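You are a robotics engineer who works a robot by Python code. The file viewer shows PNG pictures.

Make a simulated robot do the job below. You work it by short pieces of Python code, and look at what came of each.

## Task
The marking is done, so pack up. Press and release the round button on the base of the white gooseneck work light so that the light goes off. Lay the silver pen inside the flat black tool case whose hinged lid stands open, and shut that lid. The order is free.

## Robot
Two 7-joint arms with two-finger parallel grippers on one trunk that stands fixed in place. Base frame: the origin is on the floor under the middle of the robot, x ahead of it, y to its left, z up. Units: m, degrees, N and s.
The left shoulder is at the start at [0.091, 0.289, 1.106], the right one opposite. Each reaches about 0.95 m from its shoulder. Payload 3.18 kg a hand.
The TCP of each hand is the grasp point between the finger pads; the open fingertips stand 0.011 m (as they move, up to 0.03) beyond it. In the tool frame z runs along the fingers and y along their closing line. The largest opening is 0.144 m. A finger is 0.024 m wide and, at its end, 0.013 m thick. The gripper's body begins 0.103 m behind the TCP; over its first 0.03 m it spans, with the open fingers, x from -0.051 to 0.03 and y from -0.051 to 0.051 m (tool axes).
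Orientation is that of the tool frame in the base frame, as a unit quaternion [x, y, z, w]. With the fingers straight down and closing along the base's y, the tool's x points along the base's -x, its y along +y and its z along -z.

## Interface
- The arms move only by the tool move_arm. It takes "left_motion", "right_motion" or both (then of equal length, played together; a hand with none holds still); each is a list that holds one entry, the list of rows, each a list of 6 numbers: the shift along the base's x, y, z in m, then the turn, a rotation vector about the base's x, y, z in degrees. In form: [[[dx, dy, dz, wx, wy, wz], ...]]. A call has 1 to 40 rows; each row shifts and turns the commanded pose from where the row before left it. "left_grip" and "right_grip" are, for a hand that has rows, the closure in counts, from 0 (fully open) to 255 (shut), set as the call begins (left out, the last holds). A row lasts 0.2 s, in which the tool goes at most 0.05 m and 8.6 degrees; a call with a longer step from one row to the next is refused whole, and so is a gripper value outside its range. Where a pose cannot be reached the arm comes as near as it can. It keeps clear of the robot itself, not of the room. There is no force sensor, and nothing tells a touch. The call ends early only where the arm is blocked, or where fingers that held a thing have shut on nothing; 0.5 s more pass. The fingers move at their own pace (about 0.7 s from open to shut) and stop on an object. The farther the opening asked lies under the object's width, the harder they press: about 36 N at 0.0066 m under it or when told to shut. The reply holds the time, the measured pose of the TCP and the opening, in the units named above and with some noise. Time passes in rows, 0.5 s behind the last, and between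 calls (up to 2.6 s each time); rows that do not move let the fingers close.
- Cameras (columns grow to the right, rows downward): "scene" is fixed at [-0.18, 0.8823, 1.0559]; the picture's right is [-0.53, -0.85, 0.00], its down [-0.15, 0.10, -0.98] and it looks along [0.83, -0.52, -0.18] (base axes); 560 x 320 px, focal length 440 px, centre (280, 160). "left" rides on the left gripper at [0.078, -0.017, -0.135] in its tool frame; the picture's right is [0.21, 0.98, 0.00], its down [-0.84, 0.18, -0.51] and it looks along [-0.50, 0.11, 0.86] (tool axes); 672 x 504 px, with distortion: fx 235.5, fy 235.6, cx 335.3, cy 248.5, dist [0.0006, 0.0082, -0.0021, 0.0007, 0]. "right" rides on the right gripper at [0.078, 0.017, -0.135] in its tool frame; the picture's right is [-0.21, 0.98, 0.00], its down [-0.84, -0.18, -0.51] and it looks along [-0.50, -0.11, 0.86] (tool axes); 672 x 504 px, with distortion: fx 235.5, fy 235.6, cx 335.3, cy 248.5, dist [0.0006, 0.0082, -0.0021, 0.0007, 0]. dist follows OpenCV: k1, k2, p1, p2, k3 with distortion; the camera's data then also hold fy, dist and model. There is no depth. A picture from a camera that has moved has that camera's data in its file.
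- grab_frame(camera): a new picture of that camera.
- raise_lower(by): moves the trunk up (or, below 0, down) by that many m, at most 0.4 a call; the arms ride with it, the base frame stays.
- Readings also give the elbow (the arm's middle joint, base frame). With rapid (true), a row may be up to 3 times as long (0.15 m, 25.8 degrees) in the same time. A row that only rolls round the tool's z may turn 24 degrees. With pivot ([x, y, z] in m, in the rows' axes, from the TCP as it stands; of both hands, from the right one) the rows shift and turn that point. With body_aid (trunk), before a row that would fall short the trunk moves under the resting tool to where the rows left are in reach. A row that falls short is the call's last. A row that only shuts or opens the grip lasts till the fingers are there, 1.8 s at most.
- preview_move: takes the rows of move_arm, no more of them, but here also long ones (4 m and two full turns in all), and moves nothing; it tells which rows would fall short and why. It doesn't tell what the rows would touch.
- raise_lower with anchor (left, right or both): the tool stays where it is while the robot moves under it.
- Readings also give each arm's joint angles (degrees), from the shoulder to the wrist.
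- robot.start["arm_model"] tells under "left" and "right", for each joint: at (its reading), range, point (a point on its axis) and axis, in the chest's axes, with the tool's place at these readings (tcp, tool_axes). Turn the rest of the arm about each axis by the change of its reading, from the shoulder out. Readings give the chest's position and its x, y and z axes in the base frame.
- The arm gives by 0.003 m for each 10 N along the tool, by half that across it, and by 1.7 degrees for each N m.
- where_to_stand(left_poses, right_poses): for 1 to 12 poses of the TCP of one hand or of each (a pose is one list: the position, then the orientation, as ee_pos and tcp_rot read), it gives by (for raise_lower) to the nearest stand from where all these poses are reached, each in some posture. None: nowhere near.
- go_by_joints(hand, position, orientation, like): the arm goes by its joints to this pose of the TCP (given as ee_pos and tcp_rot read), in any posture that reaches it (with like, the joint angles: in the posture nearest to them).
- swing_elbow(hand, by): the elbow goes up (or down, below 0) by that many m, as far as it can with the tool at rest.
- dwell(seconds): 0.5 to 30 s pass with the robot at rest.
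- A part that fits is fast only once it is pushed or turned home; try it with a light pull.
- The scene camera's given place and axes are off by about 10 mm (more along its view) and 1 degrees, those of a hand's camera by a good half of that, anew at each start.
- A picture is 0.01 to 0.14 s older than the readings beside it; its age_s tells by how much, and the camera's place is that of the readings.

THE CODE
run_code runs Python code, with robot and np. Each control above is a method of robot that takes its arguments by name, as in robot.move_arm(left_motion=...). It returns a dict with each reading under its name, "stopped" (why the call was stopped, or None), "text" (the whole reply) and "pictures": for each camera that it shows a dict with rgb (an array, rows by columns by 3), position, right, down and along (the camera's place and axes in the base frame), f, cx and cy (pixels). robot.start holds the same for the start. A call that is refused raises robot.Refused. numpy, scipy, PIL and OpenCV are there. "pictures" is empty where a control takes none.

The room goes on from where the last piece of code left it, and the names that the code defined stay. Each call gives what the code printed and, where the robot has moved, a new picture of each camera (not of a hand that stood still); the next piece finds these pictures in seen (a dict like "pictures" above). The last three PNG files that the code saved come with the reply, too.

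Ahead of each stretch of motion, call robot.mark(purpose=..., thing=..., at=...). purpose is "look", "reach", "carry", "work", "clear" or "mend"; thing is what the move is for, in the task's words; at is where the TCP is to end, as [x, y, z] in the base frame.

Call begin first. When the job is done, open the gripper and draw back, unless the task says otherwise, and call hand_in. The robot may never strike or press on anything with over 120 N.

Request:
begin()

```text
The code runs in /workdir/runs/start0.
time_s: 0.0
left_ee_pos: [0.4219, 0.4529, 1.0836]
left_tcp_rot: [-0.001, 1.0, 0.0, 0.0]
left_opening: 0.1438
left_joint angles: [16.3, 132.7, 5.7, 114.0, 163.9, -99.2, 51.8]
left_elbow: [0.0998, 0.555, 1.3562]
right_ee_pos: [0.4938, 0.037, 1.0821]
right_tcp_rot: [-0.001, 1.0, 0.0, -0.001]
right_opening: 0.1436
right_joint angles: [133.7, 4.5, -93.8, 83.2, -95.1, 113.5, -138.9]
right_elbow: [0.3998, -0.2856, 1.3003]
trunk travel left (down, up): [-0.19, 0.18]
chest position: [0.0717, 0.0009, 1.1098]
chest axes: [[0.9805, 0.0004, -0.1967], [-0.0004, 1.0, 0.0], [0.1967, 0.0001, 0.9805]]
at 0 s; pictures: scene, right, left
```

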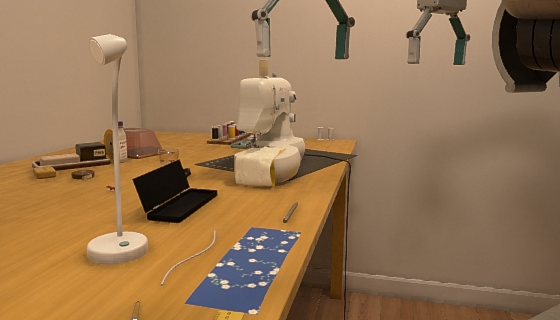

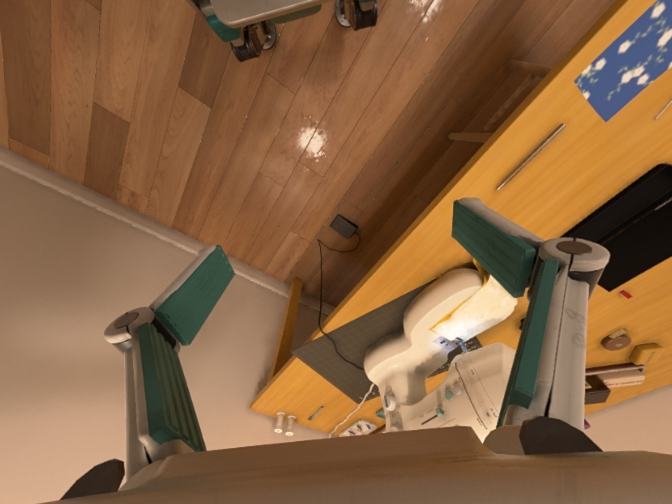

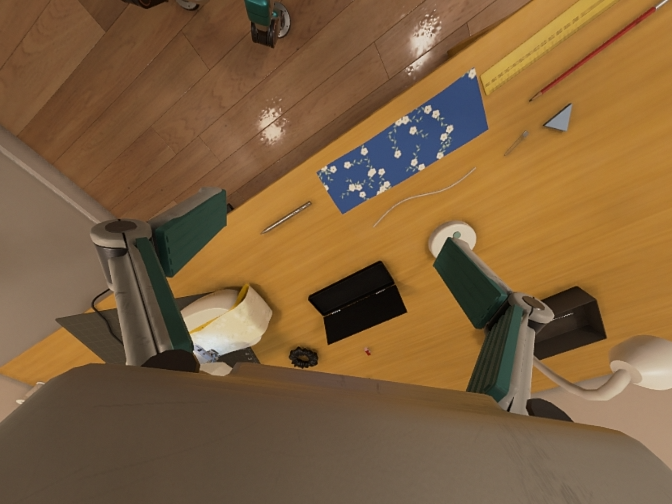

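```python
from PIL import Image
import cv2
S=robot.start
print(S.keys())
for k,v in S['pictures'].items():
    print(k,{a:(b if a!='rgb' else b.shape) for a,b in v.items()})
print(S['arm_model'])
def save(img,name,box=None,s=2):
    a=img if box is None else img[box[1]:box[3],box[0]:box[2]]
    Image.fromarray(cv2.resize(np.ascontiguousarray(a),None,fx=s,fy=s,interpolation=cv2.INTER_CUBIC)).save(name)
P0=S['pictures']
save(P0['scene']['rgb'],'a.png',(60,20,340,320),4)
save(P0['left']['rgb'],'b.png',(230,130,530,380),4)
save(P0['right']['rgb'],'c.png',(440,60,672,330),4)
```

```text
dict_keys(['stopped', 'text', 'time_s', 'left_ee_pos', 'left_tcp_rot', 'left_opening', 'left_joint angles', 'left_elbow', 'right_ee_pos', 'right_tcp_rot', 'right_opening', 'right_joint angles', 'right_elbow', 'trunk travel left (down, up)', 'chest position', 'chest axes', 'pictures', 'arm_model'])
scene {'position': array([-0.18  ,  0.8823,  1.0559]), 'right': array([-0.5331, -0.8461,  0.    ]), 'down': array([-0.1535,  0.0967, -0.9834]), 'along': array([ 0.832 , -0.5242, -0.1814]), 'f': 439.6, 'cx': 280.0, 'cy': 160.0, 'age_s': 0.021, 'rgb': (320, 560, 3)}
right {'position': array([0.4169, 0.0523, 1.2168]), 'right': array([2.063e-01, 9.785e-01, 1.000e-04]), 'down': array([ 0.8437, -0.1779,  0.5065]), 'along': array([ 0.4956, -0.1044, -0.8622]), 'f': 235.5, 'cx': 335.3, 'cy': 248.5, 'fy': 235.6, 'dist': array([ 0.0006,  0.0082, -0.0021,  0.0007,  0.    ]), 'model': 'radial', 'age_s': 0.03, 'rgb': (504, 672, 3)}
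left {'position': array([0.3434, 0.4359, 1.218 ]), 'right': array([-0.2109,  0.9775,  0.0015]), 'down': array([0.8413, 0.1807, 0.5095]), 'along': array([ 0.4977,  0.1087, -0.8605]), 'f': 235.5, 'cx': 335.3, 'cy': 248.5, 'fy': 235.6, 'dist': array([ 0.0006,  0.0082, -0.0021,  0.0007,  0.    ]), 'model': 'radial', 'age_s': 0.038, 'rgb': (504, 672, 3)}
{'left': {'at': [16.34, 132.7, 5.69, 113.97, 163.86, -99.23, 51.82], 'range': [[-66.0, 170.0], [-23.0, 147.0], [-147.0, 147.0], [2.0, 144.0], [-164.0, 164.0], [-164.0, 164.0], [-172.0, 172.0]], 'point': [[0.02, 0.2156, 0.0], [0.02, 0.2886, 0.0], [-0.0008, 0.3688, 0.0711], [-0.0202, 0.554, 0.2478], [0.0864, 0.5354, 0.2768], [0.2991, 0.4532, 0.2894], [0.31, 0.4532, 0.2355]], 'axis': [[0.0, -1.0, 0.0], [0.9596, 0.0, 0.2813], [0.1908, -0.735, -0.6507], [0.3009, 0.6748, -0.6739], [-0.9313, 0.36, -0.0553], [-0.7655, -0.5363, 0.3556], [-0.1977, -0.0004, 0.9803]], 'slides': [False, False, False, False, False, False, False], 'tcp': [0.3488, 0.4533, 0.0434], 'tool_axes': [[-0.9803, -0.0013, -0.1977], [-0.0013, 1.0, 0.0001], [0.1977, 0.0004, -0.9803]]}, 'right': {'at': [133.67, 4.5, -93.82, 83.23, -95.15, 113.47, -138.92], 'range': [[-66.0, 170.0], [-23.0, 147.0], [-147.0, 147.0], [2.0, 144.0], [-164.0, 164.0], [-164.0, 164.0], [-172.0, 172.0]], 'point': [[0.02, -0.2156, 0.0], [0.02, -0.2886, 0.0], [0.0988, -0.2971, 0.0752], [0.2857, -0.286, 0.2508], [0.3278, -0.1869, 0.2815], [0.3705, 0.0367, 0.3013], [0.3813, 0.0367, 0.2474]], 'axis': [[0.0, -1.0, 0.0], [0.6905, 0.0, -0.7233], [0.7211, -0.0784, 0.6884], [-0.6852, 0.0664, 0.7253], [0.1868, 0.9785, 0.0869], [-0.4604, 0.6525, -0.6019], [0.1958, 0.0002, -0.9807]], 'slides': [False, False, False, False, False, False, False], 'tcp': [0.4196, 0.0367, 0.0552], 'tool_axes': [[-0.9807, -0.0006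, -0.1958], [-0.0006, 1.0, 0.0], [0.1958, 0.0002, -0.9807]]}}
at 0 s; pictures: a.png, b.png, c.png
```

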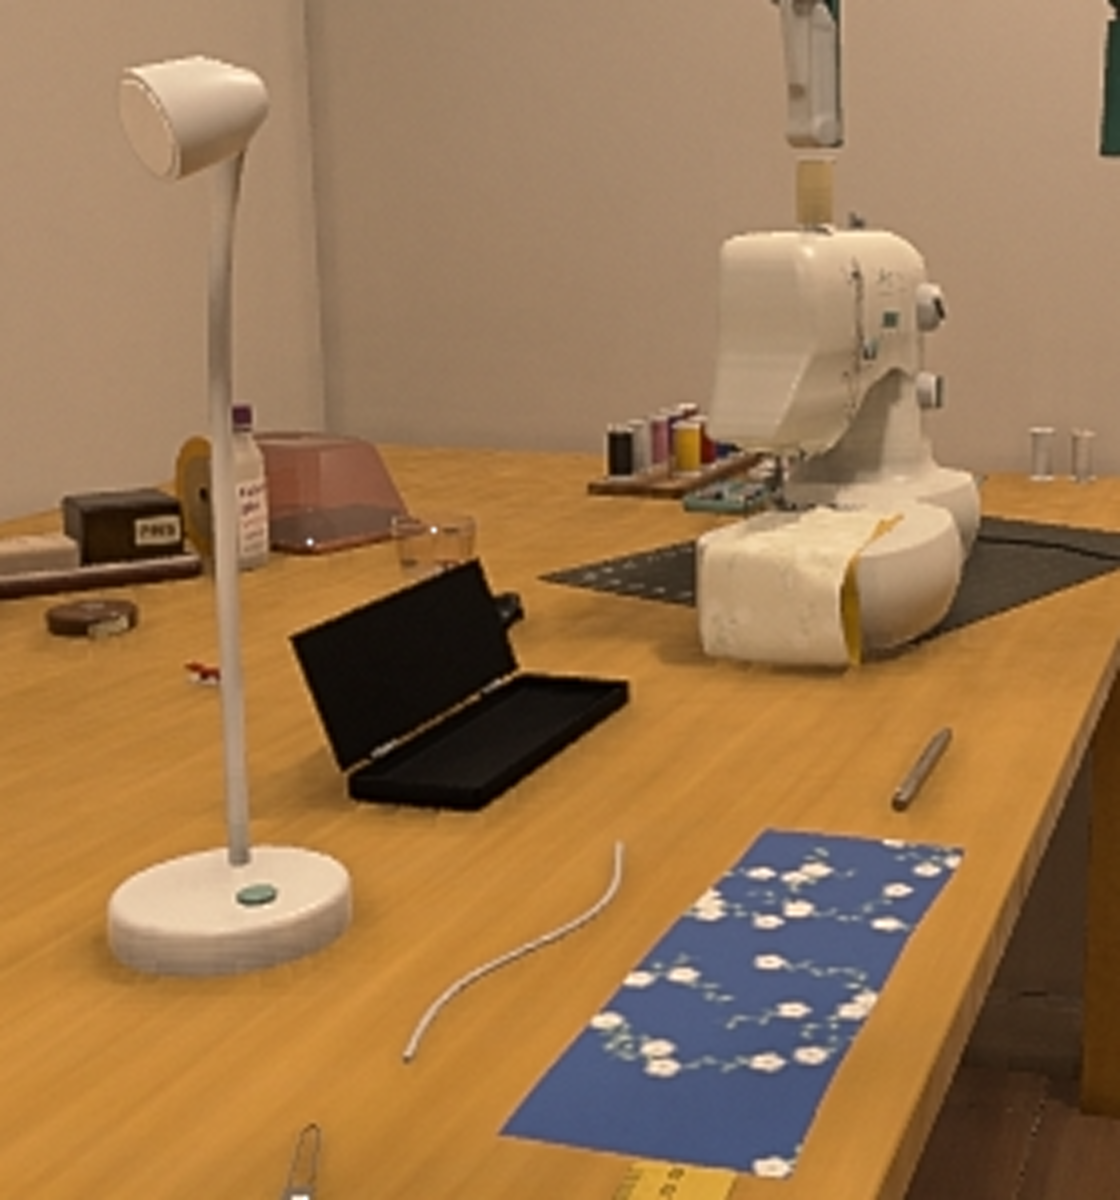

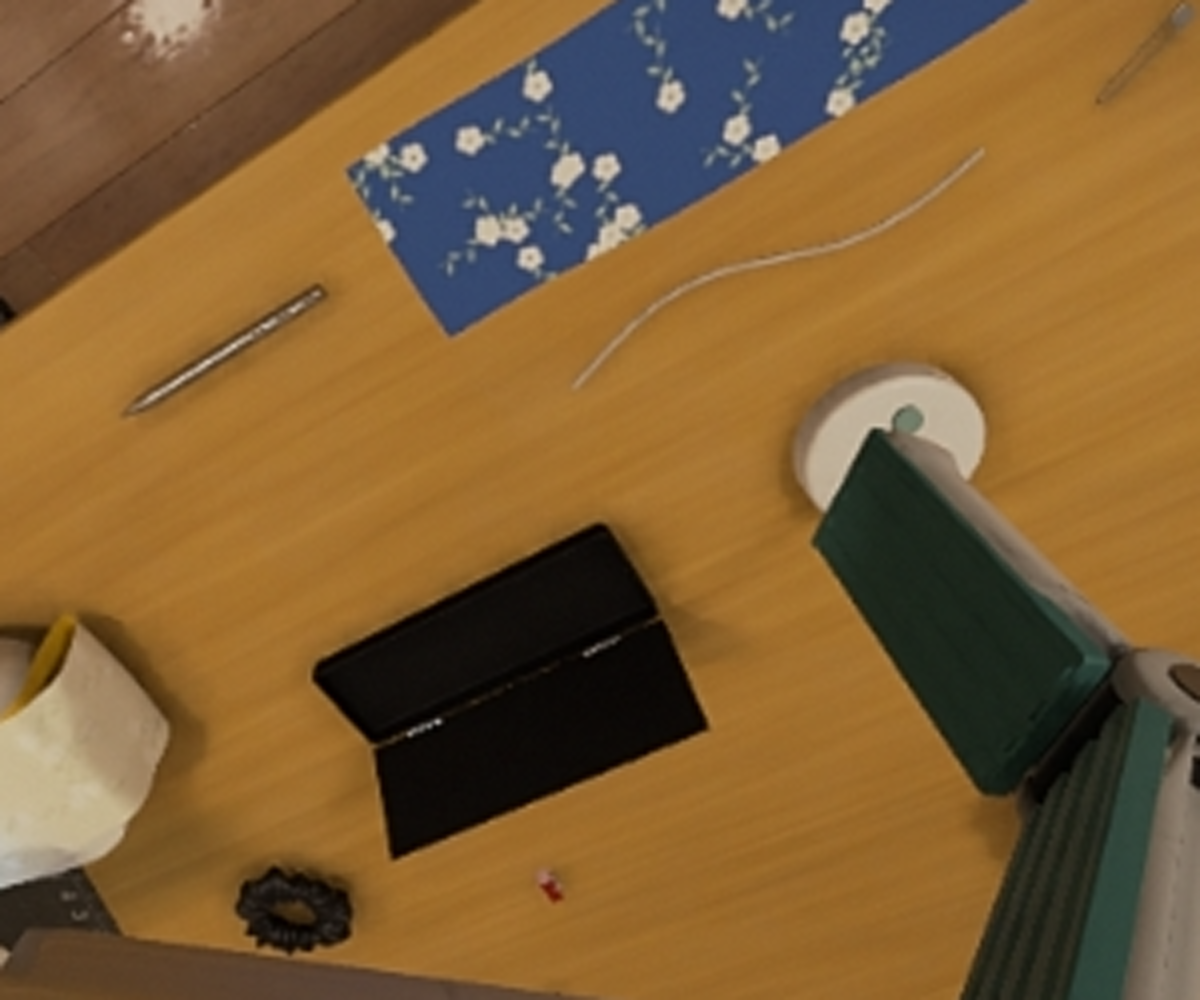

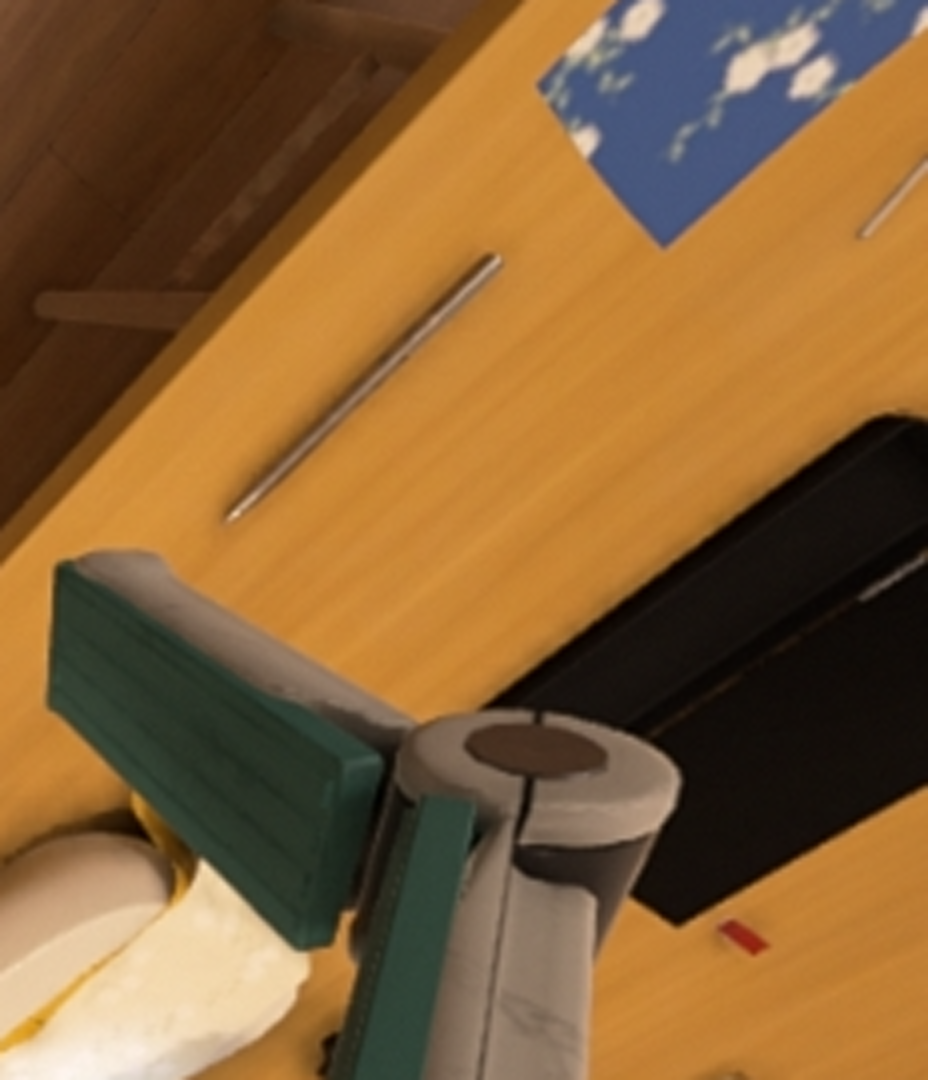

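```python
from scipy.spatial.transform import Rotation as R
from scipy.optimize import least_squares
np.set_printoptions(precision=4,suppress=True)
def camM(c):
    M=np.array([c['right'],c['down'],c['along']]).T
    u,s,vt=np.linalg.svd(M); return u@vt
def K(c): return np.array([[c['f'],0,c['cx']],[0,c.get('fy',c['f']),c['cy']],[0,0,1.]])
def ray(c,uv):
    p=cv2.undistortPoints(np.array([[uv]],float),K(c),np.array(c.get('dist',np.zeros(5)),float))[0,0]
    d=camM(c)@np.array([p[0],p[1],1]); return np.array(c['position']),d/np.linalg.norm(d)
def proj(c,P):
    q=(np.atleast_2d(P)-c['position'])@camM(c)
    return cv2.projectPoints(q.astype(float),np.zeros(3),np.zeros(3),K(c),np.array(c.get('dist',np.zeros(5)),float))[0][:,0]
def onz(c,uv,z):
    o,d=ray(c,uv); return o+d*(z-o[2])/d[2]
def tri(obs):
    A=np.zeros((3,3));b=np.zeros(3)
    for c,uv in obs:
        o,d=ray(c,uv);M=np.eye(3)-np.outer(d,d);A+=M;b+=M@o
    P=np.linalg.solve(A,b)
    return P,[np.round(proj(c,P)[0]-uv,1) for c,uv in obs]
def cr(o,s): return lambda x,y:np.array([o[0]+(x+.5)/s-.5,o[1]+(y+.5)/s-.5])
s_,l_,r_=cr((60,20),4),cr((230,130),4),cr((440,60),4)
F={'penb':dict(scene=s_(899,803),left=l_(323,290),right=r_(497,259)),
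'pent':dict(scene=s_(949,731),left=l_(124,415),right=r_(228,521)),
'fA':dict(scene=s_(965,849),left=l_(346,172),right=r_(537,86)),
'fB':dict(scene=s_(765,829),left=l_(452,337),right=r_(666,249)),
'st1':dict(scene=s_(619,843),left=l_(575,387),right=r_(862,237)),
'st2':dict(scene=s_(407,1059),left=l_(983,151)),
'btn':dict(scene=s_(257,892),left=l_(907,418)),
'lidF':dict(scene=s_(477,559),left=l_(393,859),right=r_(678,927)),
'lidN':dict(scene=s_(290,637),left=l_(709,728)),
'clip':dict(scene=s_(203,673),left=l_(551,886),right=r_(743,937)),
'fl1':dict(scene=s_(761,874),left=l_(530,258),right=r_(813,77)),
'fl2':dict(scene=s_(769,962),left=l_(670,96)),
'fl3':dict(scene=s_(927,870),left=l_(413,157),right=r_(642,17)),
'fC':dict(scene=s_(499,1133),left=np.array([488.,129])),
}
for n,f in F.items():
    print(n,*tri([(P0[k],uv) for k,uv in f.items()]))
def gam(img,g=0.45): return (255*(img/255.)**g).astype(np.uint8)
save(gam(P0['scene']['rgb']),'a.png',(120,150,230,230),10)
save(gam(P0['left']['rgb']),'b.png',(295,250,420,355),9)
save(P0['left']['rgb'],'c.png',(420,0,672,420),3)
```

```text
penb [0.5169 0.4232 0.7734] [array([4.2, 3.4]), array([-0.1,  4.6]), array([ 5.2, -2.1])]
pent [0.6081 0.3304 0.7739] [array([3.8, 3.1]), array([-0.1,  4.5]), array([ 3.5, -1.2])]
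fA [0.4587 0.4243 0.7685] [array([4.2, 3. ]), array([-0.1,  4.4]), array([ 5.5, -2.3])]
fB [0.5296 0.4921 0.7685] [array([4.2, 3.7]), array([-0.1,  4.4]), array([ 5.7, -2.3])]
st1 [0.5427 0.5623 0.7701] [array([4.3, 4.1]), array([0.2, 4.3]), array([ 6.7, -2.4])]
st2 [0.3839 0.7133 0.7726] [array([4.9, 2.4]), array([2.9, 3. ])]
btn [0.5105 0.7319 0.794 ] [array([5.1, 3.3]), array([3.5, 3.4])]
lidF [0.8362 0.5243 0.8523] [array([3. , 4.6]), array([0. , 4.9]), array([ 4.2, -0.4])]
lidN [0.6818 0.6733 0.8567] [array([3.9, 3.2]), array([3.1, 3.7])]
clip [0.9438 0.6653 0.7746] [array([3.5, 5.4]), array([0.3, 4.3]), array([4.8, 0.2])]
fl1 [0.4802 0.5209 0.768 ] [array([4.5, 3.4]), array([0.3, 4.2]), array([ 6.2, -2.5])]
fl2 [0.3921 0.5651 0.7725] [array([4.9, 1.4]), array([2.8, 3.6])]
fl3 [0.4454 0.4541 0.7683] [array([4.5, 3.1]), array([0.1, 4.5]), array([ 6. , -2.5])]
fC [0.3226 0.7027 0.7705] [array([5.2, 2.2]), array([2.8, 3.2])]
at 0 s; pictures: a.png, b.png, c.png
```

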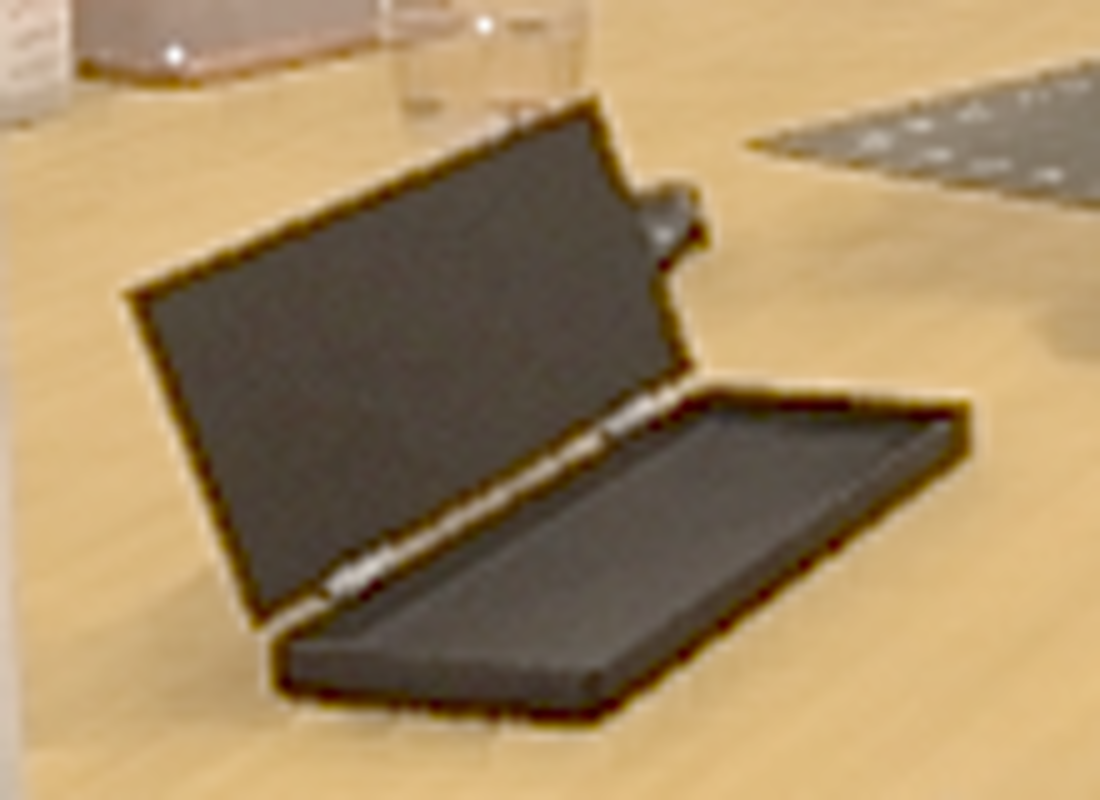

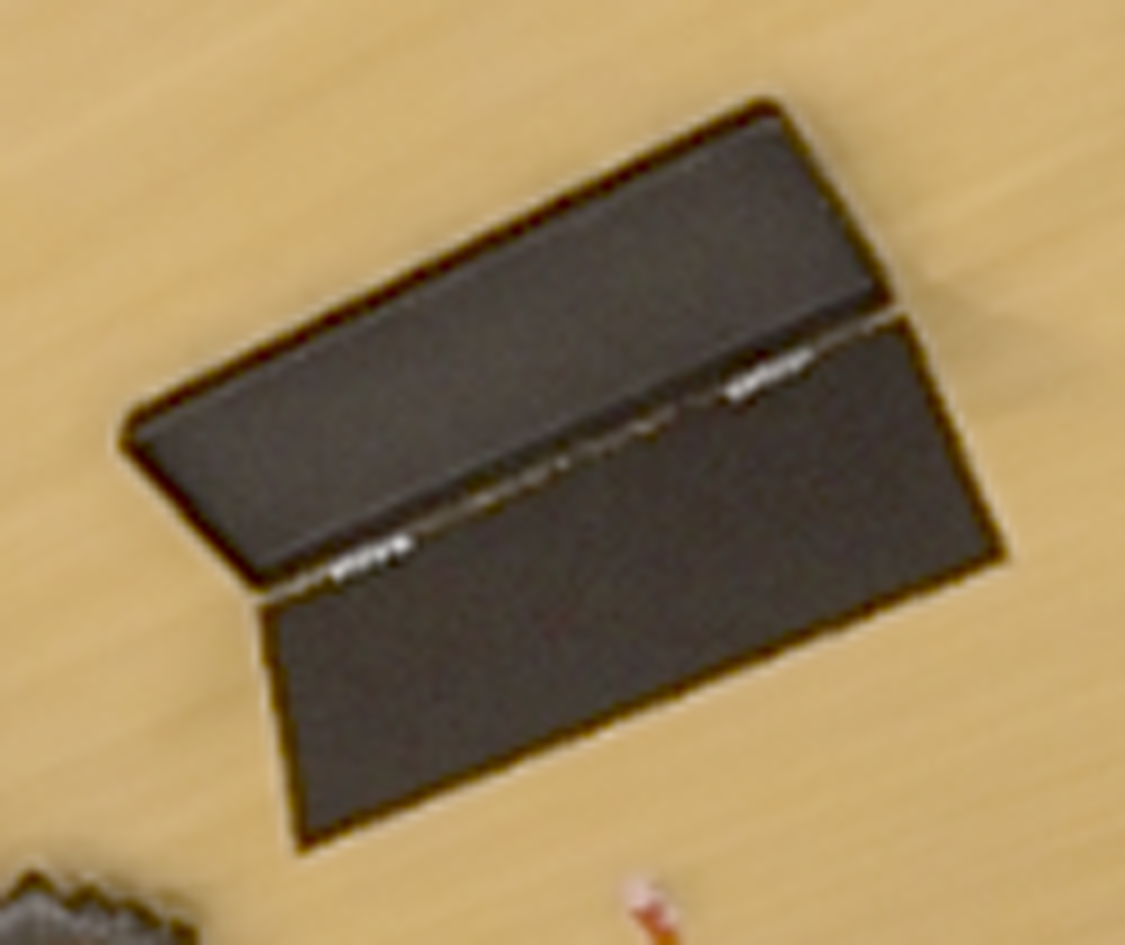

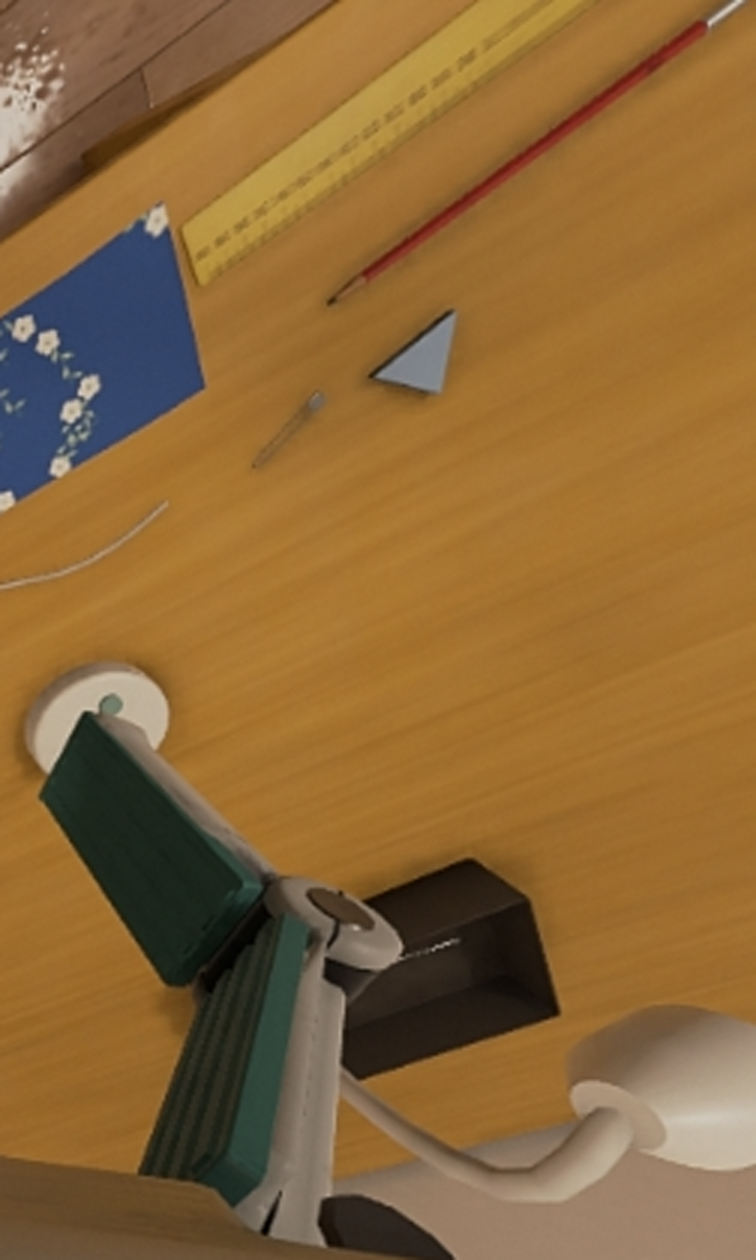

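```python
def avg(cam,n=6):
    fr=[robot.grab_frame(camera=cam) for i in range(n)]
    ps=[f['pictures'][cam] for f in fr]
    c=dict(ps[0]); c['rgb']=np.mean([p['rgb'] for p in ps],0).round().astype(np.uint8)
    for k in ['position','right','down','along']: c[k]=np.mean([p[k] for p in ps],0)
    return c,fr
A0={}
for cam in ['scene','left','right']:
    A0[cam],fr=avg(cam)
print(fr[-1]['text'])
def overlay(c,pts,name,box,s,g=1):
    a=cv2.resize(np.ascontiguousarray(gam(c['rgb'],g)[box[1]:box[3],box[0]:box[2]]),None,fx=s,fy=s,interpolation=cv2.INTER_CUBIC)
    if len(pts):
      for uv in proj(c,np.array(pts)):
        x,y=(uv-box[:2]+.5)*s-.5
        cv2.drawMarker(a,(int(round(x)),int(round(y))),(255,0,255),cv2.MARKER_CROSS,9,1)
    Image.fromarray(a).save(name)
for h,n in [('left','a.png'),('right','b.png')]:
    Rt=R.from_quat(S[h+'_tcp_rot']);p=np.array(S[h+'_ee_pos'])
    pts=[p+Rt.apply([x,y,0.011]) for x in(-.012,.012) for y in(-.072,.072)]
    print(proj(P0[h],np.array(pts)))
    c=dict(P0[h]);c['rgb']=A0[h]['rgb']
    overlay(c,pts,n,(130,160,560,360),3,0.7)
save(A0['scene']['rgb'],'c.png',None,2.5)
```

```text
taken
[[230.5609 237.2814]
 [424.1111 272.0622]
 [230.0244 205.114 ]
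 [437.5485 245.3555]]
[[247.1121 270.5717]
 [441.6341 235.3748]
 [233.7154 243.6239]
 [442.31   202.8769]]
at 0 s; pictures: a.png, b.png, c.png
```

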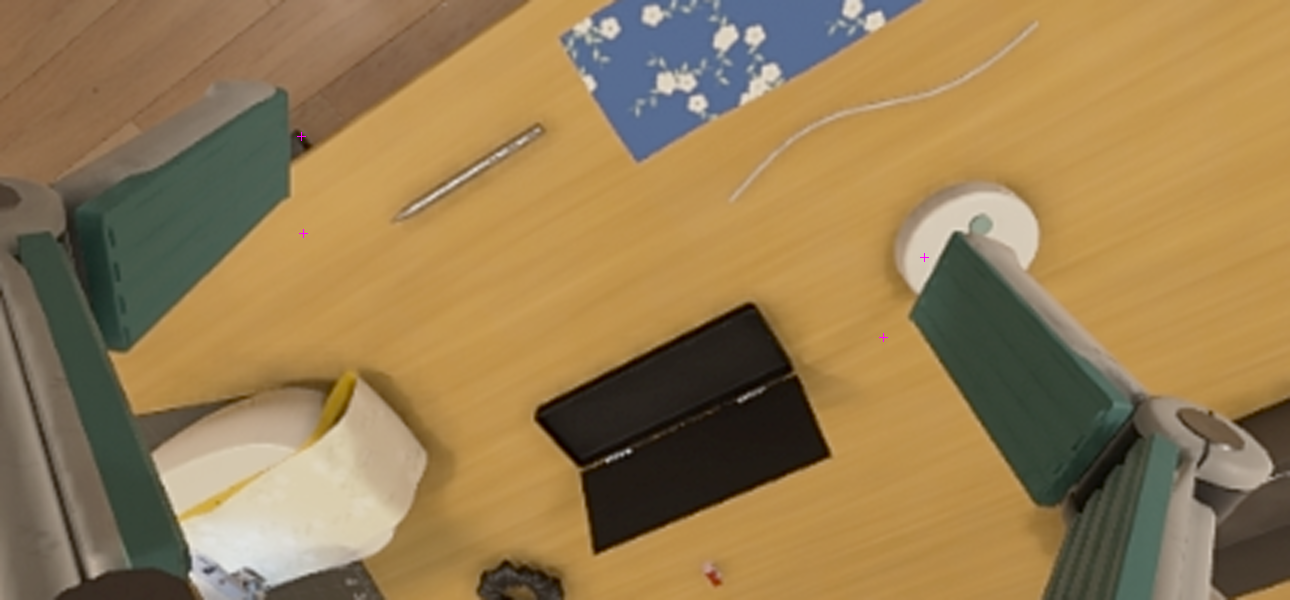

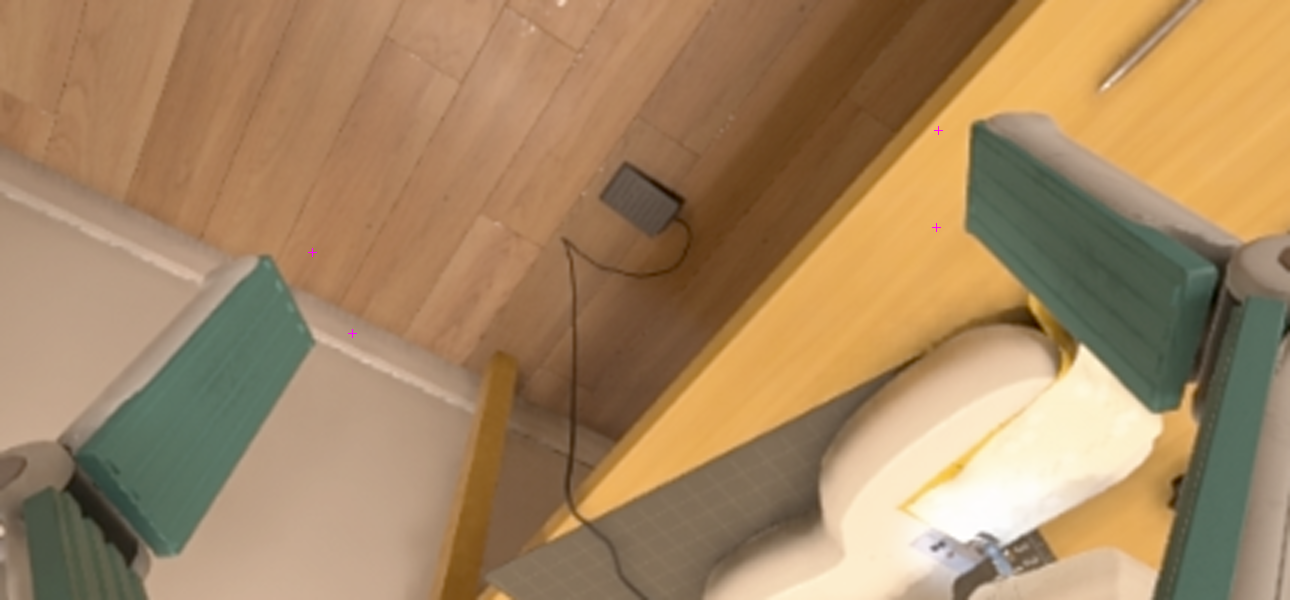

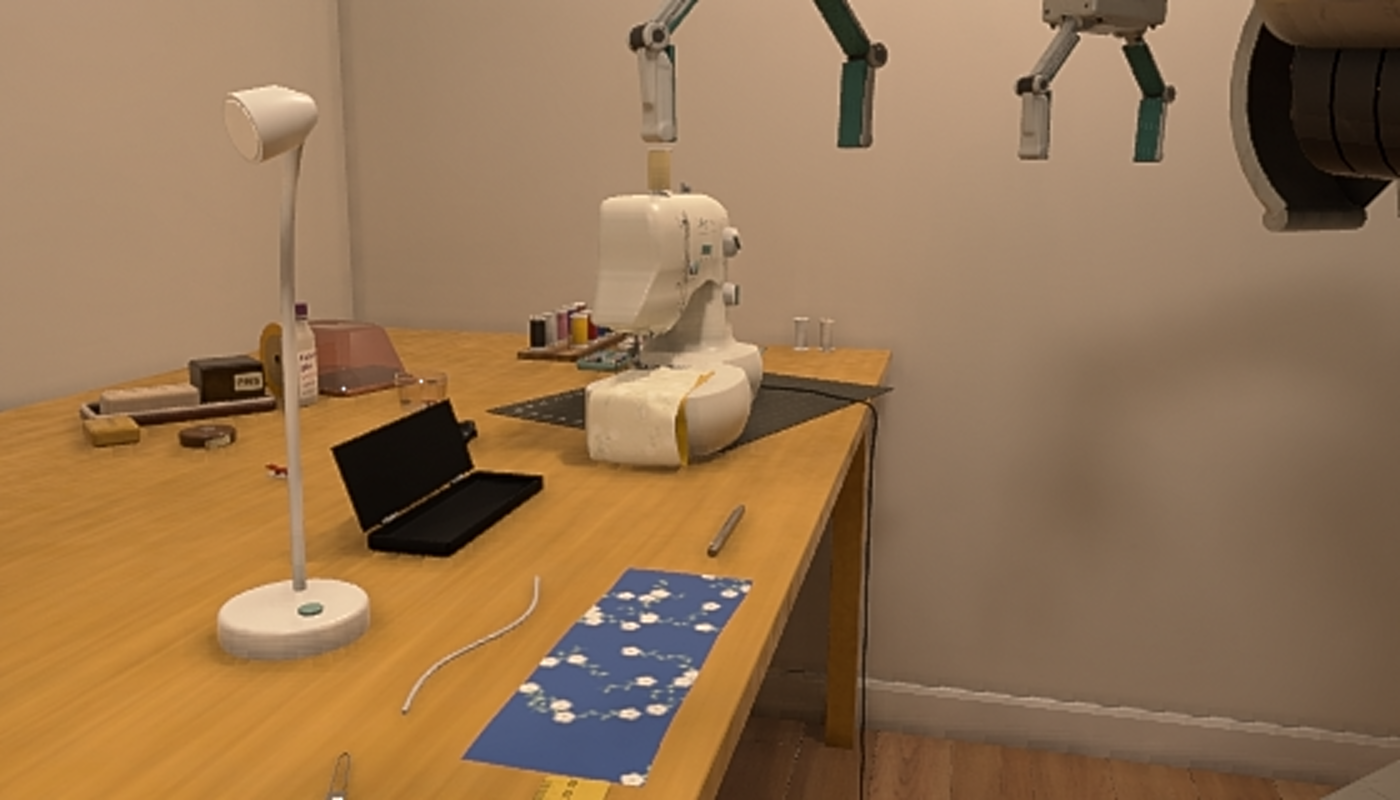

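```python
pts=[]
for h in ['left','right']:
    Rt=R.from_quat(S[h+'_tcp_rot']);p=np.array(S[h+'_ee_pos'])
    pts+=[p+Rt.apply([x,y,0.011]) for x in(-.012,.012) for y in(-.072,.072)]
print(proj(A0['scene'],np.array(pts)))
overlay(A0['scene'],pts,'a.png',(240,0,480,80),6,0.7)
overlay(A0['left'],[],'b.png',(80,170,600,440),3,0.7)
overlay(A0['right'],[],'c.png',(90,170,610,440),3,0.7)
print(A0['left'],P0['left']['position']) if False else None
for h in ['left','right']: print({k:A0[h][k] for k in ['position','right','down','along']})
```

```text
[[335.2529  69.2188]
 [264.3063  68.163 ]
 [344.2356  68.9616]
 [272.2007  67.8457]
 [452.0291  72.4374]
 [410.4468  71.9337]
 [460.8488  72.2912]
 [419.0968  71.7653]]
{'position': array([0.3434, 0.4359, 1.218 ]), 'right': array([-0.2109,  0.9775,  0.0015]), 'down': array([0.8413, 0.1807, 0.5095]), 'along': array([ 0.4977,  0.1087, -0.8605])}
{'position': array([0.4169, 0.0523, 1.2168]), 'right': array([0.2063, 0.9785, 0.0001]), 'down': array([ 0.8437, -0.1779,  0.5065]), 'along': array([ 0.4956, -0.1044, -0.8622])}
at 0 s; pictures: a.png, b.png, c.png
```

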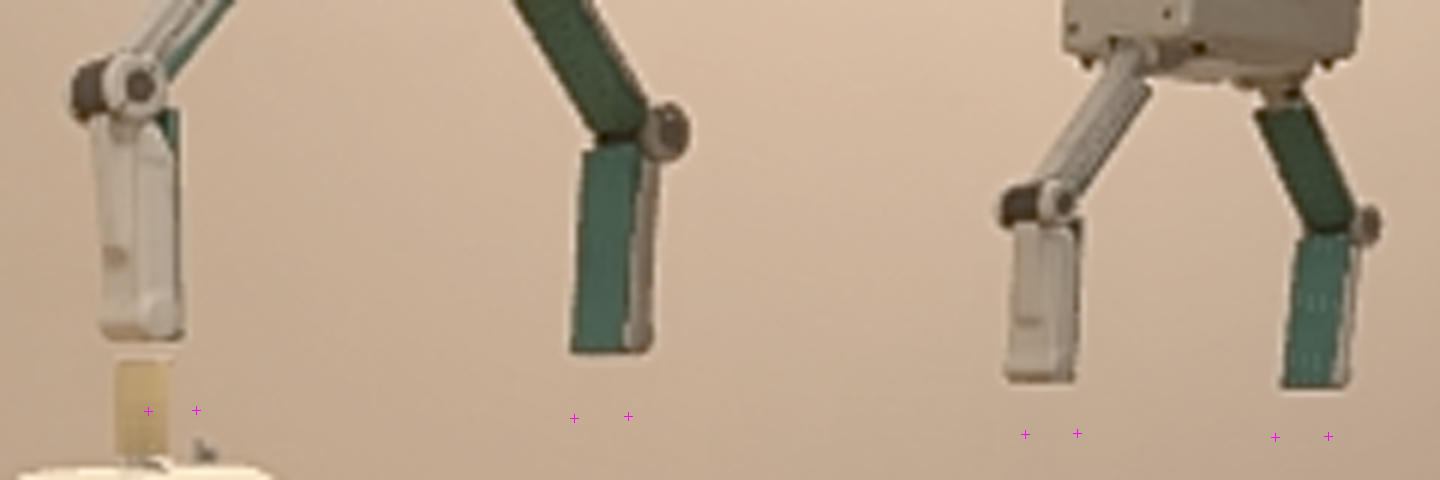

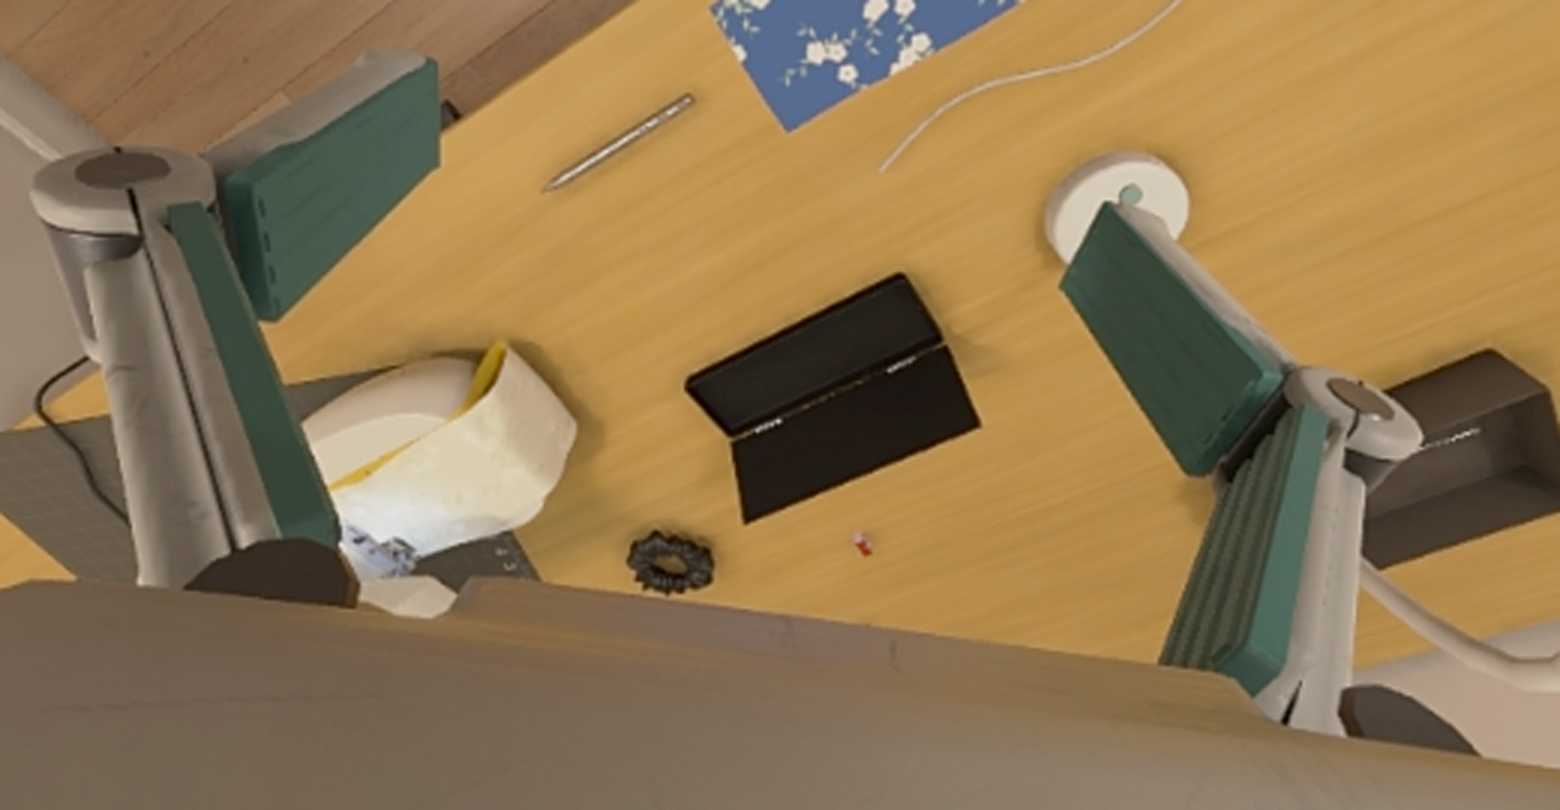

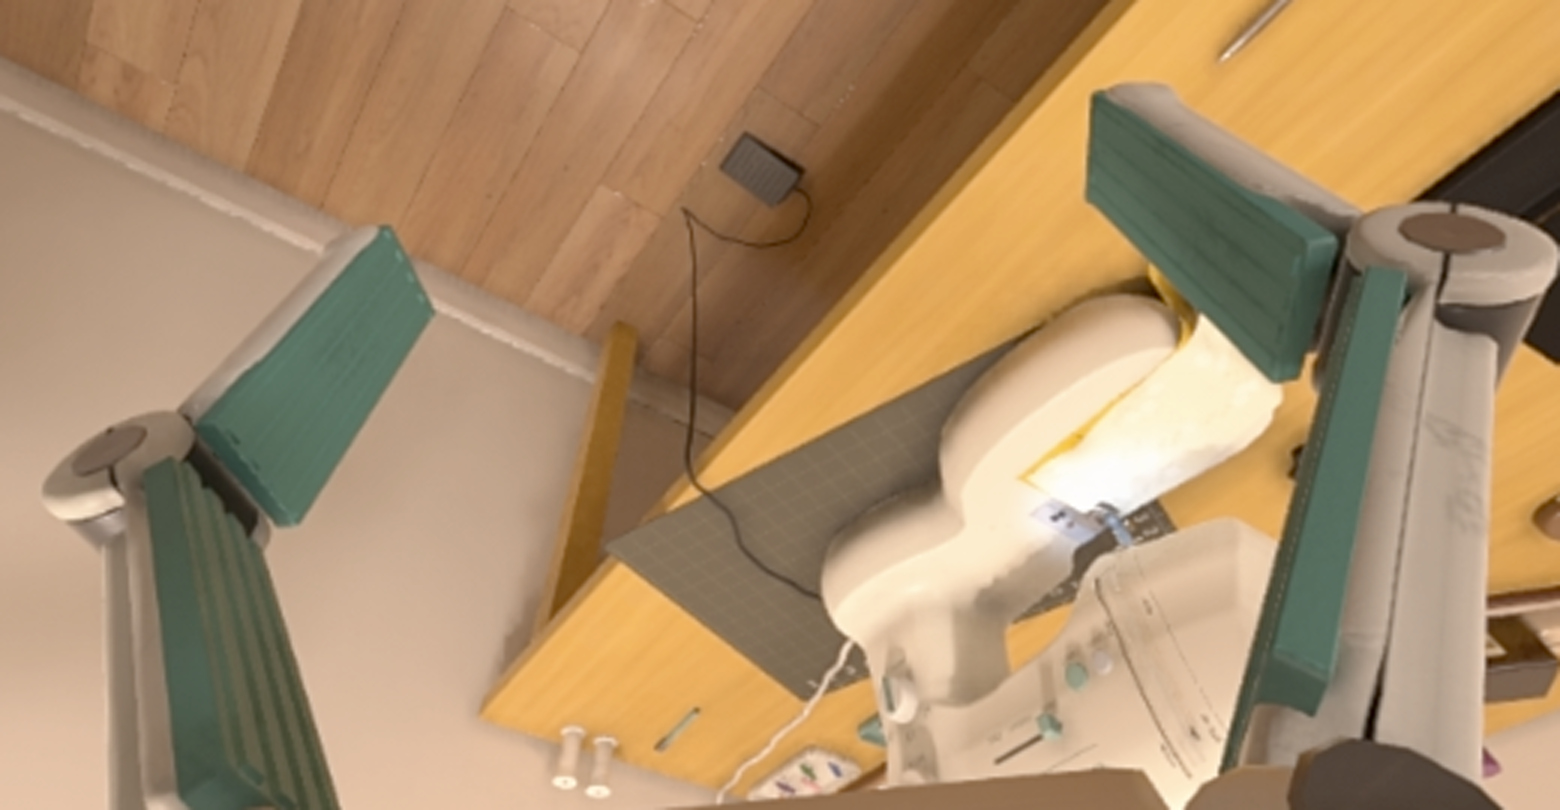

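```python
def pose(r,h='left'): return np.array(r[h+'_ee_pos']),R.from_quat(r[h+'_tcp_rot'])
V={'scene':('scene',A0['scene'],None),'left':('left',A0['left'],pose(S,'left')),'right':('right',A0['right'],pose(S,'right'))}
s25=cr((0,0),2.5);r3=cr((90,170),3);l3=cr((80,170),3);s6=cr((240,0),6);h3=cr((130,160),3)
s10=cr((120,150),10);l9=cr((295,250),9)
F.update({'tc':dict(scene=s25(891,350),right=r3(481,713)),'mc':dict(scene=s25(893,389),right=r3(607,552)),
'bo1':dict(scene=s25(826,320),right=r3(565,780)),'bo2':dict(scene=s25(801,318),right=r3(598,791)),
'hN':dict(scene=s10(360,572),left=l9(768,375)),'hF':dict(scene=s10(634,413),left=l9(371,557)),
'pin':dict(scene=s_(313,1125),left=l_(1098,103)),
'fl4':dict(scene=s_(793,1010),left=l_(731,6)),'fl5':dict(scene=s_(682,974),left=l_(737,130)),'fl6':dict(scene=s_(606,1021),left=l_(841,102))})
TABLE=['fA','fB','fC','fl1','fl2','fl3','fl4','fl5','fl6','tc']
# tool-fixed observations: (view, pose, kind, sx, sy, uv)
pl,pr=pose(S,'left'),pose(S,'right')
TO=[('scene',pl,'tip',-1,-1,s6(571,353)),('scene',pl,'tip',1,-1,s6(624,353)),('scene',pl,'tip',1,1,s6(185,340)),
('scene',pr,'tip',-1,-1,s6(1281,388)),('scene',pr,'tip',1,-1,s6(1335,388)),('scene',pr,'tip',1,1,s6(1075,382)),
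('left',pl,'tip',1,-1,h3(288,90)),('left',pl,'tip',-1,-1,h3(290,196)),('left',pl,'tip',1,1,h3(956,231)),('left',pl,'tip',-1,1,h3(910,316)),
('right',pr,'tip',1,-1,h3(266,255)),('right',pr,'tip',-1,-1,h3(315,341)),('right',pr,'tip',1,1,h3(973,122)),('right',pr,'tip',-1,1,h3(966,229)),
('left',pl,'cap',1,-1,l3(122,172)),('left',pl,'cap',1,1,l3(1363,400)),('right',pr,'cap',1,-1,r3(108,450)),('right',pr,'cap',1,1,r3(1452,233)),
('scene',pl,'cap',1,1,s6(140,86)),('scene',pl,'cap',1,-1,s6(672,132)),('scene',pr,'cap',1,1,s6(1064,202)),('scene',pr,'cap',1,-1,s6(1370,225))]
TK={'tip':([.012,.072,0.005],[.001,.002,.02]),'cap':([.014,.083,-.055],[.005,.01,.02])}
def corr(view,E):
    k,c,ps=V[view] if isinstance(view,str) else view
    e=E[k];M=camM(c);M2=M@R.from_rotvec(e[3:]).as_matrix()
    d=dict(c);d['position']=c['position']+M@e[:3];d['right'],d['down'],d['along']=M2.T
    return d
def BA(verbose=True):
    names=list(F);tk=list(TK)
    X0=np.array([tri([(V[v][1],uv) for v,uv in F[n].items()])[0] for n in names])
    x0=np.r_[np.zeros(18),0.77,np.ravel([TK[k][0] for k in tk]),X0.ravel()]
    def un(x):
        E=dict(scene=x[:6],left=x[6:12],right=x[12:18]);n=19+3*len(tk)
        return E,x[18],dict(zip(tk,x[19:n].reshape(-1,3))),dict(zip(names,x[n:].reshape(-1,3)))
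    def res(x,rep=False):
        E,zt,T,X=un(x);C={v:corr(v,E) for v in V};r=[];lab=[]
        for v in V:
            ns=[n for n in names if v in F[n]]
            P=[X[n] for n in ns];U=[F[n][v] for n in ns]
            for (vv,ps,k,sx,sy,uv) in TO:
                if vv==v: P.append(ps[0]+ps[1].apply(T[k]*[sx,sy,1]));U.append(uv);ns.append(f'{k}{sx}{sy}')
            if P:
                d=proj(C[v],np.array(P))-np.array(U);r.append(d.ravel()/0.5);lab+=[(v,n,e) for n,e in zip(ns,d)]
        if rep: return lab
        r.append([(X[n][2]-zt)/0.0007 for n in TABLE])
        r.append(E['scene']/np.r_[.008,.008,.015,[np.radians(.8)]*3])
        for h in['left','right']: r.append(E[h]/np.r_[.004,.004,.008,[np.radians(.5)]*3])
        for k in tk: r.append((T[k]-TK[k][0])/TK[k][1])
        return np.concatenate(r)
    o=least_squares(res,x0,loss='soft_l1',f_scale=2,x_scale=0.01)
    sd=np.sqrt(np.diag(np.linalg.inv(o.jac.T@o.jac)))
    E,zt,T,X=un(o.x);sE,szt,sT,sX=un(sd)
    for k in E: print(k,E[k][:3],np.degrees(E[k][3:]),'+-',sE[k][:3])
    print('table',zt,szt)
    for k in T: print(k,T[k],sT[k])
    if verbose:
        for n in names: print(n,X[n],sX[n])
    print('big',[(v,n,np.round(e,1)) for v,n,e in res(o.x,True) if np.abs(e).max()>1])
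    return E,zt,T,X
E,zt,T,X=BA()
```

```text
scene [ 0.0083  0.0019 -0.0053] [-0.9854 -0.3443 -0.7409] +- [0.0012 0.0043 0.0028]
left [-0.0031  0.009   0.0055] [-0.0575  0.2932 -0.5198] +- [0.0006 0.0022 0.0038]
right [0.0005 0.0011 0.0115] [-0.1124  0.3909 -0.2984] +- [0.0004 0.0022 0.0038]
table 0.7540034179307171 0.004414468426377309
tip [0.0119 0.0729 0.0062] [0.0001 0.0004 0.0043]
cap [ 0.0131  0.0869 -0.0548] [0.0004 0.0005 0.0043]
penb [0.5246 0.4223 0.7591] [0.0015 0.0011 0.0045]
pent [0.6174 0.3296 0.7595] [0.0017 0.0011 0.0046]
fA [0.4654 0.4229 0.7541] [0.0015 0.001  0.0044]
fB [0.5371 0.4924 0.754 ] [0.0016 0.0012 0.0045]
st1 [0.55   0.5638 0.7555] [0.0017 0.0013 0.0046]
st2 [0.3899 0.7149 0.7555] [0.0016 0.0015 0.0045]
btn [0.5207 0.7354 0.7762] [0.0019 0.0017 0.0046]
lidF [0.8468 0.5286 0.8387] [0.0024 0.0015 0.0048]
lidN [0.6981 0.6769 0.8387] [0.0024 0.0016 0.0047]
clip [0.9559 0.673  0.7583] [0.0034 0.002  0.0051]
fl1 [0.4866 0.5212 0.7539] [0.0016 0.0012 0.0044]
fl2 [0.3995 0.5633 0.754 ] [0.0015 0.0012 0.0044]
fl3 [0.4517 0.453  0.7541] [0.0015 0.001  0.0044]
fC [0.3268 0.7035 0.754 ] [0.0015 0.0014 0.0044]
tc [ 1.2946 -0.4467  0.7541] [0.0097 0.0063 0.0045]
mc [ 1.0195 -0.2033  0.755 ] [0.0065 0.0039 0.0057]
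bo1 [ 1.3586 -0.3474  0.8078] [0.0111 0.0063 0.006 ]
bo2 [ 1.3906 -0.3157  0.8094] [0.0112 0.0059 0.0061]
hN [0.7094 0.6295 0.7697] [0.0027 0.0016 0.0048]
hF [0.7998 0.5375 0.7706] [0.0034 0.0017 0.005 ]
pin [0.3595 0.7552 0.7559] [0.0016 0.0015 0.0045]
fl4 [0.3581 0.5757 0.7538] [0.0014 0.0011 0.0044]
fl5 [0.4067 0.5989 0.7541] [0.0015 0.0012 0.0044]
fl6 [0.3845 0.6409 0.7539] [0.0015 0.0013 0.0044]
big []
at 0 s; pictures: none, as the robot has not moved
```

```python
TK['tip']=([.012,.072,0.010],[.001,.002,.002])
F.update({'lidhN':dict(scene=s10(256,634),left=l9(906,316)),'lidhF':dict(scene=s10(697,368),left=l9(256,608)),
'rimBN':dict(scene=s10(270,643),left=l9(897,299)),'rimBF':dict(scene=s10(708,384),left=l9(254,596)),
'rimFF':dict(scene=s10(973,402),left=l9(112,440)),'rimFN':dict(scene=s10(600,675),left=l9(782,108))})
E,zt,T,X=BA()
Cs,Cl,Cr=[corr(v,E) for v in['scene','left','right']]
print('bottom corners',onz(Cs,s10(603,727),zt),onz(Cs,s10(273,697),zt),onz(Cs,s10(972,455),zt),onz(Cl,l9(768,92),zt),onz(Cl,l9(125,412),zt))
zb=X['btn'][2]-0.003
print('stem foot',onz(Cs,s_(239,860),zb))
print('base',[onz(Cs,s_(*p),zb) for p in[(108,908),(353,880),(230,848),(230,938)]])
l3b=cr((420,0),3)
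print('head neck',tri([(Cs,s_(262,105)),(Cl,l3b(615,1120))]))
overlay(Cs,[],'a.png',(70,20,170,280),5,0.8)
overlay(Cl,[],'b.png',(295,250,420,355),9,0.4)
overlay(Cs,[],'c.png',(120,150,230,230),10,0.4)
```

```text
scene [ 0.0081  0.0046 -0.0043] [-1.0093 -0.321  -0.7565] +- [0.0012 0.0025 0.0027]
left [-0.0031  0.0074  0.0082] [-0.0434  0.2888 -0.5259] +- [0.0006 0.0011 0.0018]
right [ 0.0005 -0.0004  0.0143] [-0.0804  0.3884 -0.295 ] +- [0.0004 0.0011 0.0018]
table 0.7510356439275228 0.002223760909906633
tip [0.0119 0.0729 0.0094] [0.0001 0.0004 0.0019]
cap [ 0.013   0.0869 -0.0516] [0.0004 0.0005 0.0019]
penb [0.5245 0.4222 0.756 ] [0.0015 0.0011 0.0023]
pent [0.6172 0.3295 0.7565] [0.0017 0.0011 0.0024]
fA [0.4653 0.4228 0.7511] [0.0015 0.001  0.0022]
fB [0.5369 0.4923 0.751 ] [0.0016 0.0012 0.0023]
st1 [0.5499 0.5637 0.7525] [0.0017 0.0013 0.0024]
st2 [0.3898 0.7147 0.7525] [0.0016 0.0015 0.0024]
btn [0.5205 0.7352 0.7732] [0.0019 0.0017 0.0025]
lidF [0.8466 0.5284 0.8356] [0.0024 0.0015 0.0026]
lidN [0.6979 0.6767 0.8356] [0.0023 0.0016 0.0026]
clip [0.9556 0.6727 0.7552] [0.0034 0.002  0.0031]
fl1 [0.4864 0.5211 0.751 ] [0.0016 0.0011 0.0023]
fl2 [0.3995 0.5631 0.751 ] [0.0015 0.0012 0.0023]
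fl3 [0.4516 0.453  0.7511] [0.0015 0.001  0.0022]
fC [0.3267 0.7033 0.7511] [0.0015 0.0014 0.0023]
tc [ 1.293  -0.4459  0.7511] [0.0095 0.0063 0.0023]
mc [ 1.0189 -0.2032  0.7518] [0.0065 0.0039 0.004 ]
bo1 [ 1.3575 -0.3471  0.8045] [0.011  0.0063 0.0043]
bo2 [ 1.3895 -0.3154  0.806 ] [0.0111 0.0059 0.0043]
hN [0.7091 0.6293 0.7666] [0.0027 0.0016 0.0028]
hF [0.7995 0.5373 0.7675] [0.0034 0.0017 0.003 ]
pin [0.3595 0.755  0.7529] [0.0016 0.0015 0.0024]
fl4 [0.3581 0.5756 0.7508] [0.0014 0.0011 0.0023]
fl5 [0.4066 0.5988 0.7511] [0.0015 0.0012 0.0023]
fl6 [0.3845 0.6408 0.751 ] [0.0015 0.0013 0.0023]
lidhN [0.6811 0.6589 0.766 ] [0.0025 0.0017 0.0027]
lidhF [0.8285 0.5097 0.7676] [0.0037 0.0017 0.003 ]
rimBN [0.6783 0.6564 0.7641] [0.0025 0.0017 0.0027]
rimBF [0.8268 0.5082 0.7641] [0.0036 0.0017 0.003 ]
rimFF [0.776  0.458  0.7643] [0.0034 0.0017 0.003 ]
rimFN [0.6253 0.6057 0.7645] [0.0022 0.0015 0.0026]
big [('scene', 'mc', array([-1. , -0.6]))]
bottom corners [0.6321 0.6032 0.751 ] [0.683  0.6553 0.751 ] [0.7777 0.4588 0.751 ] [0.6295 0.6058 0.751 ] [0.7758 0.4597 0.751 ]
stem foot [0.5706 0.7323 0.7702]
base [array([0.5422, 0.7893, 0.7702]), array([0.5231, 0.6962, 0.7702]), array([0.5875, 0.7326, 0.7702]), array([0.4871, 0.7536, 0.7702])]
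head neck (array([0.4942, 0.7233, 1.0878]), [array([-0.9, -1.8]), array([-4.3, -3.1])])
at 0 s; pictures: a.png, b.png, c.png
```

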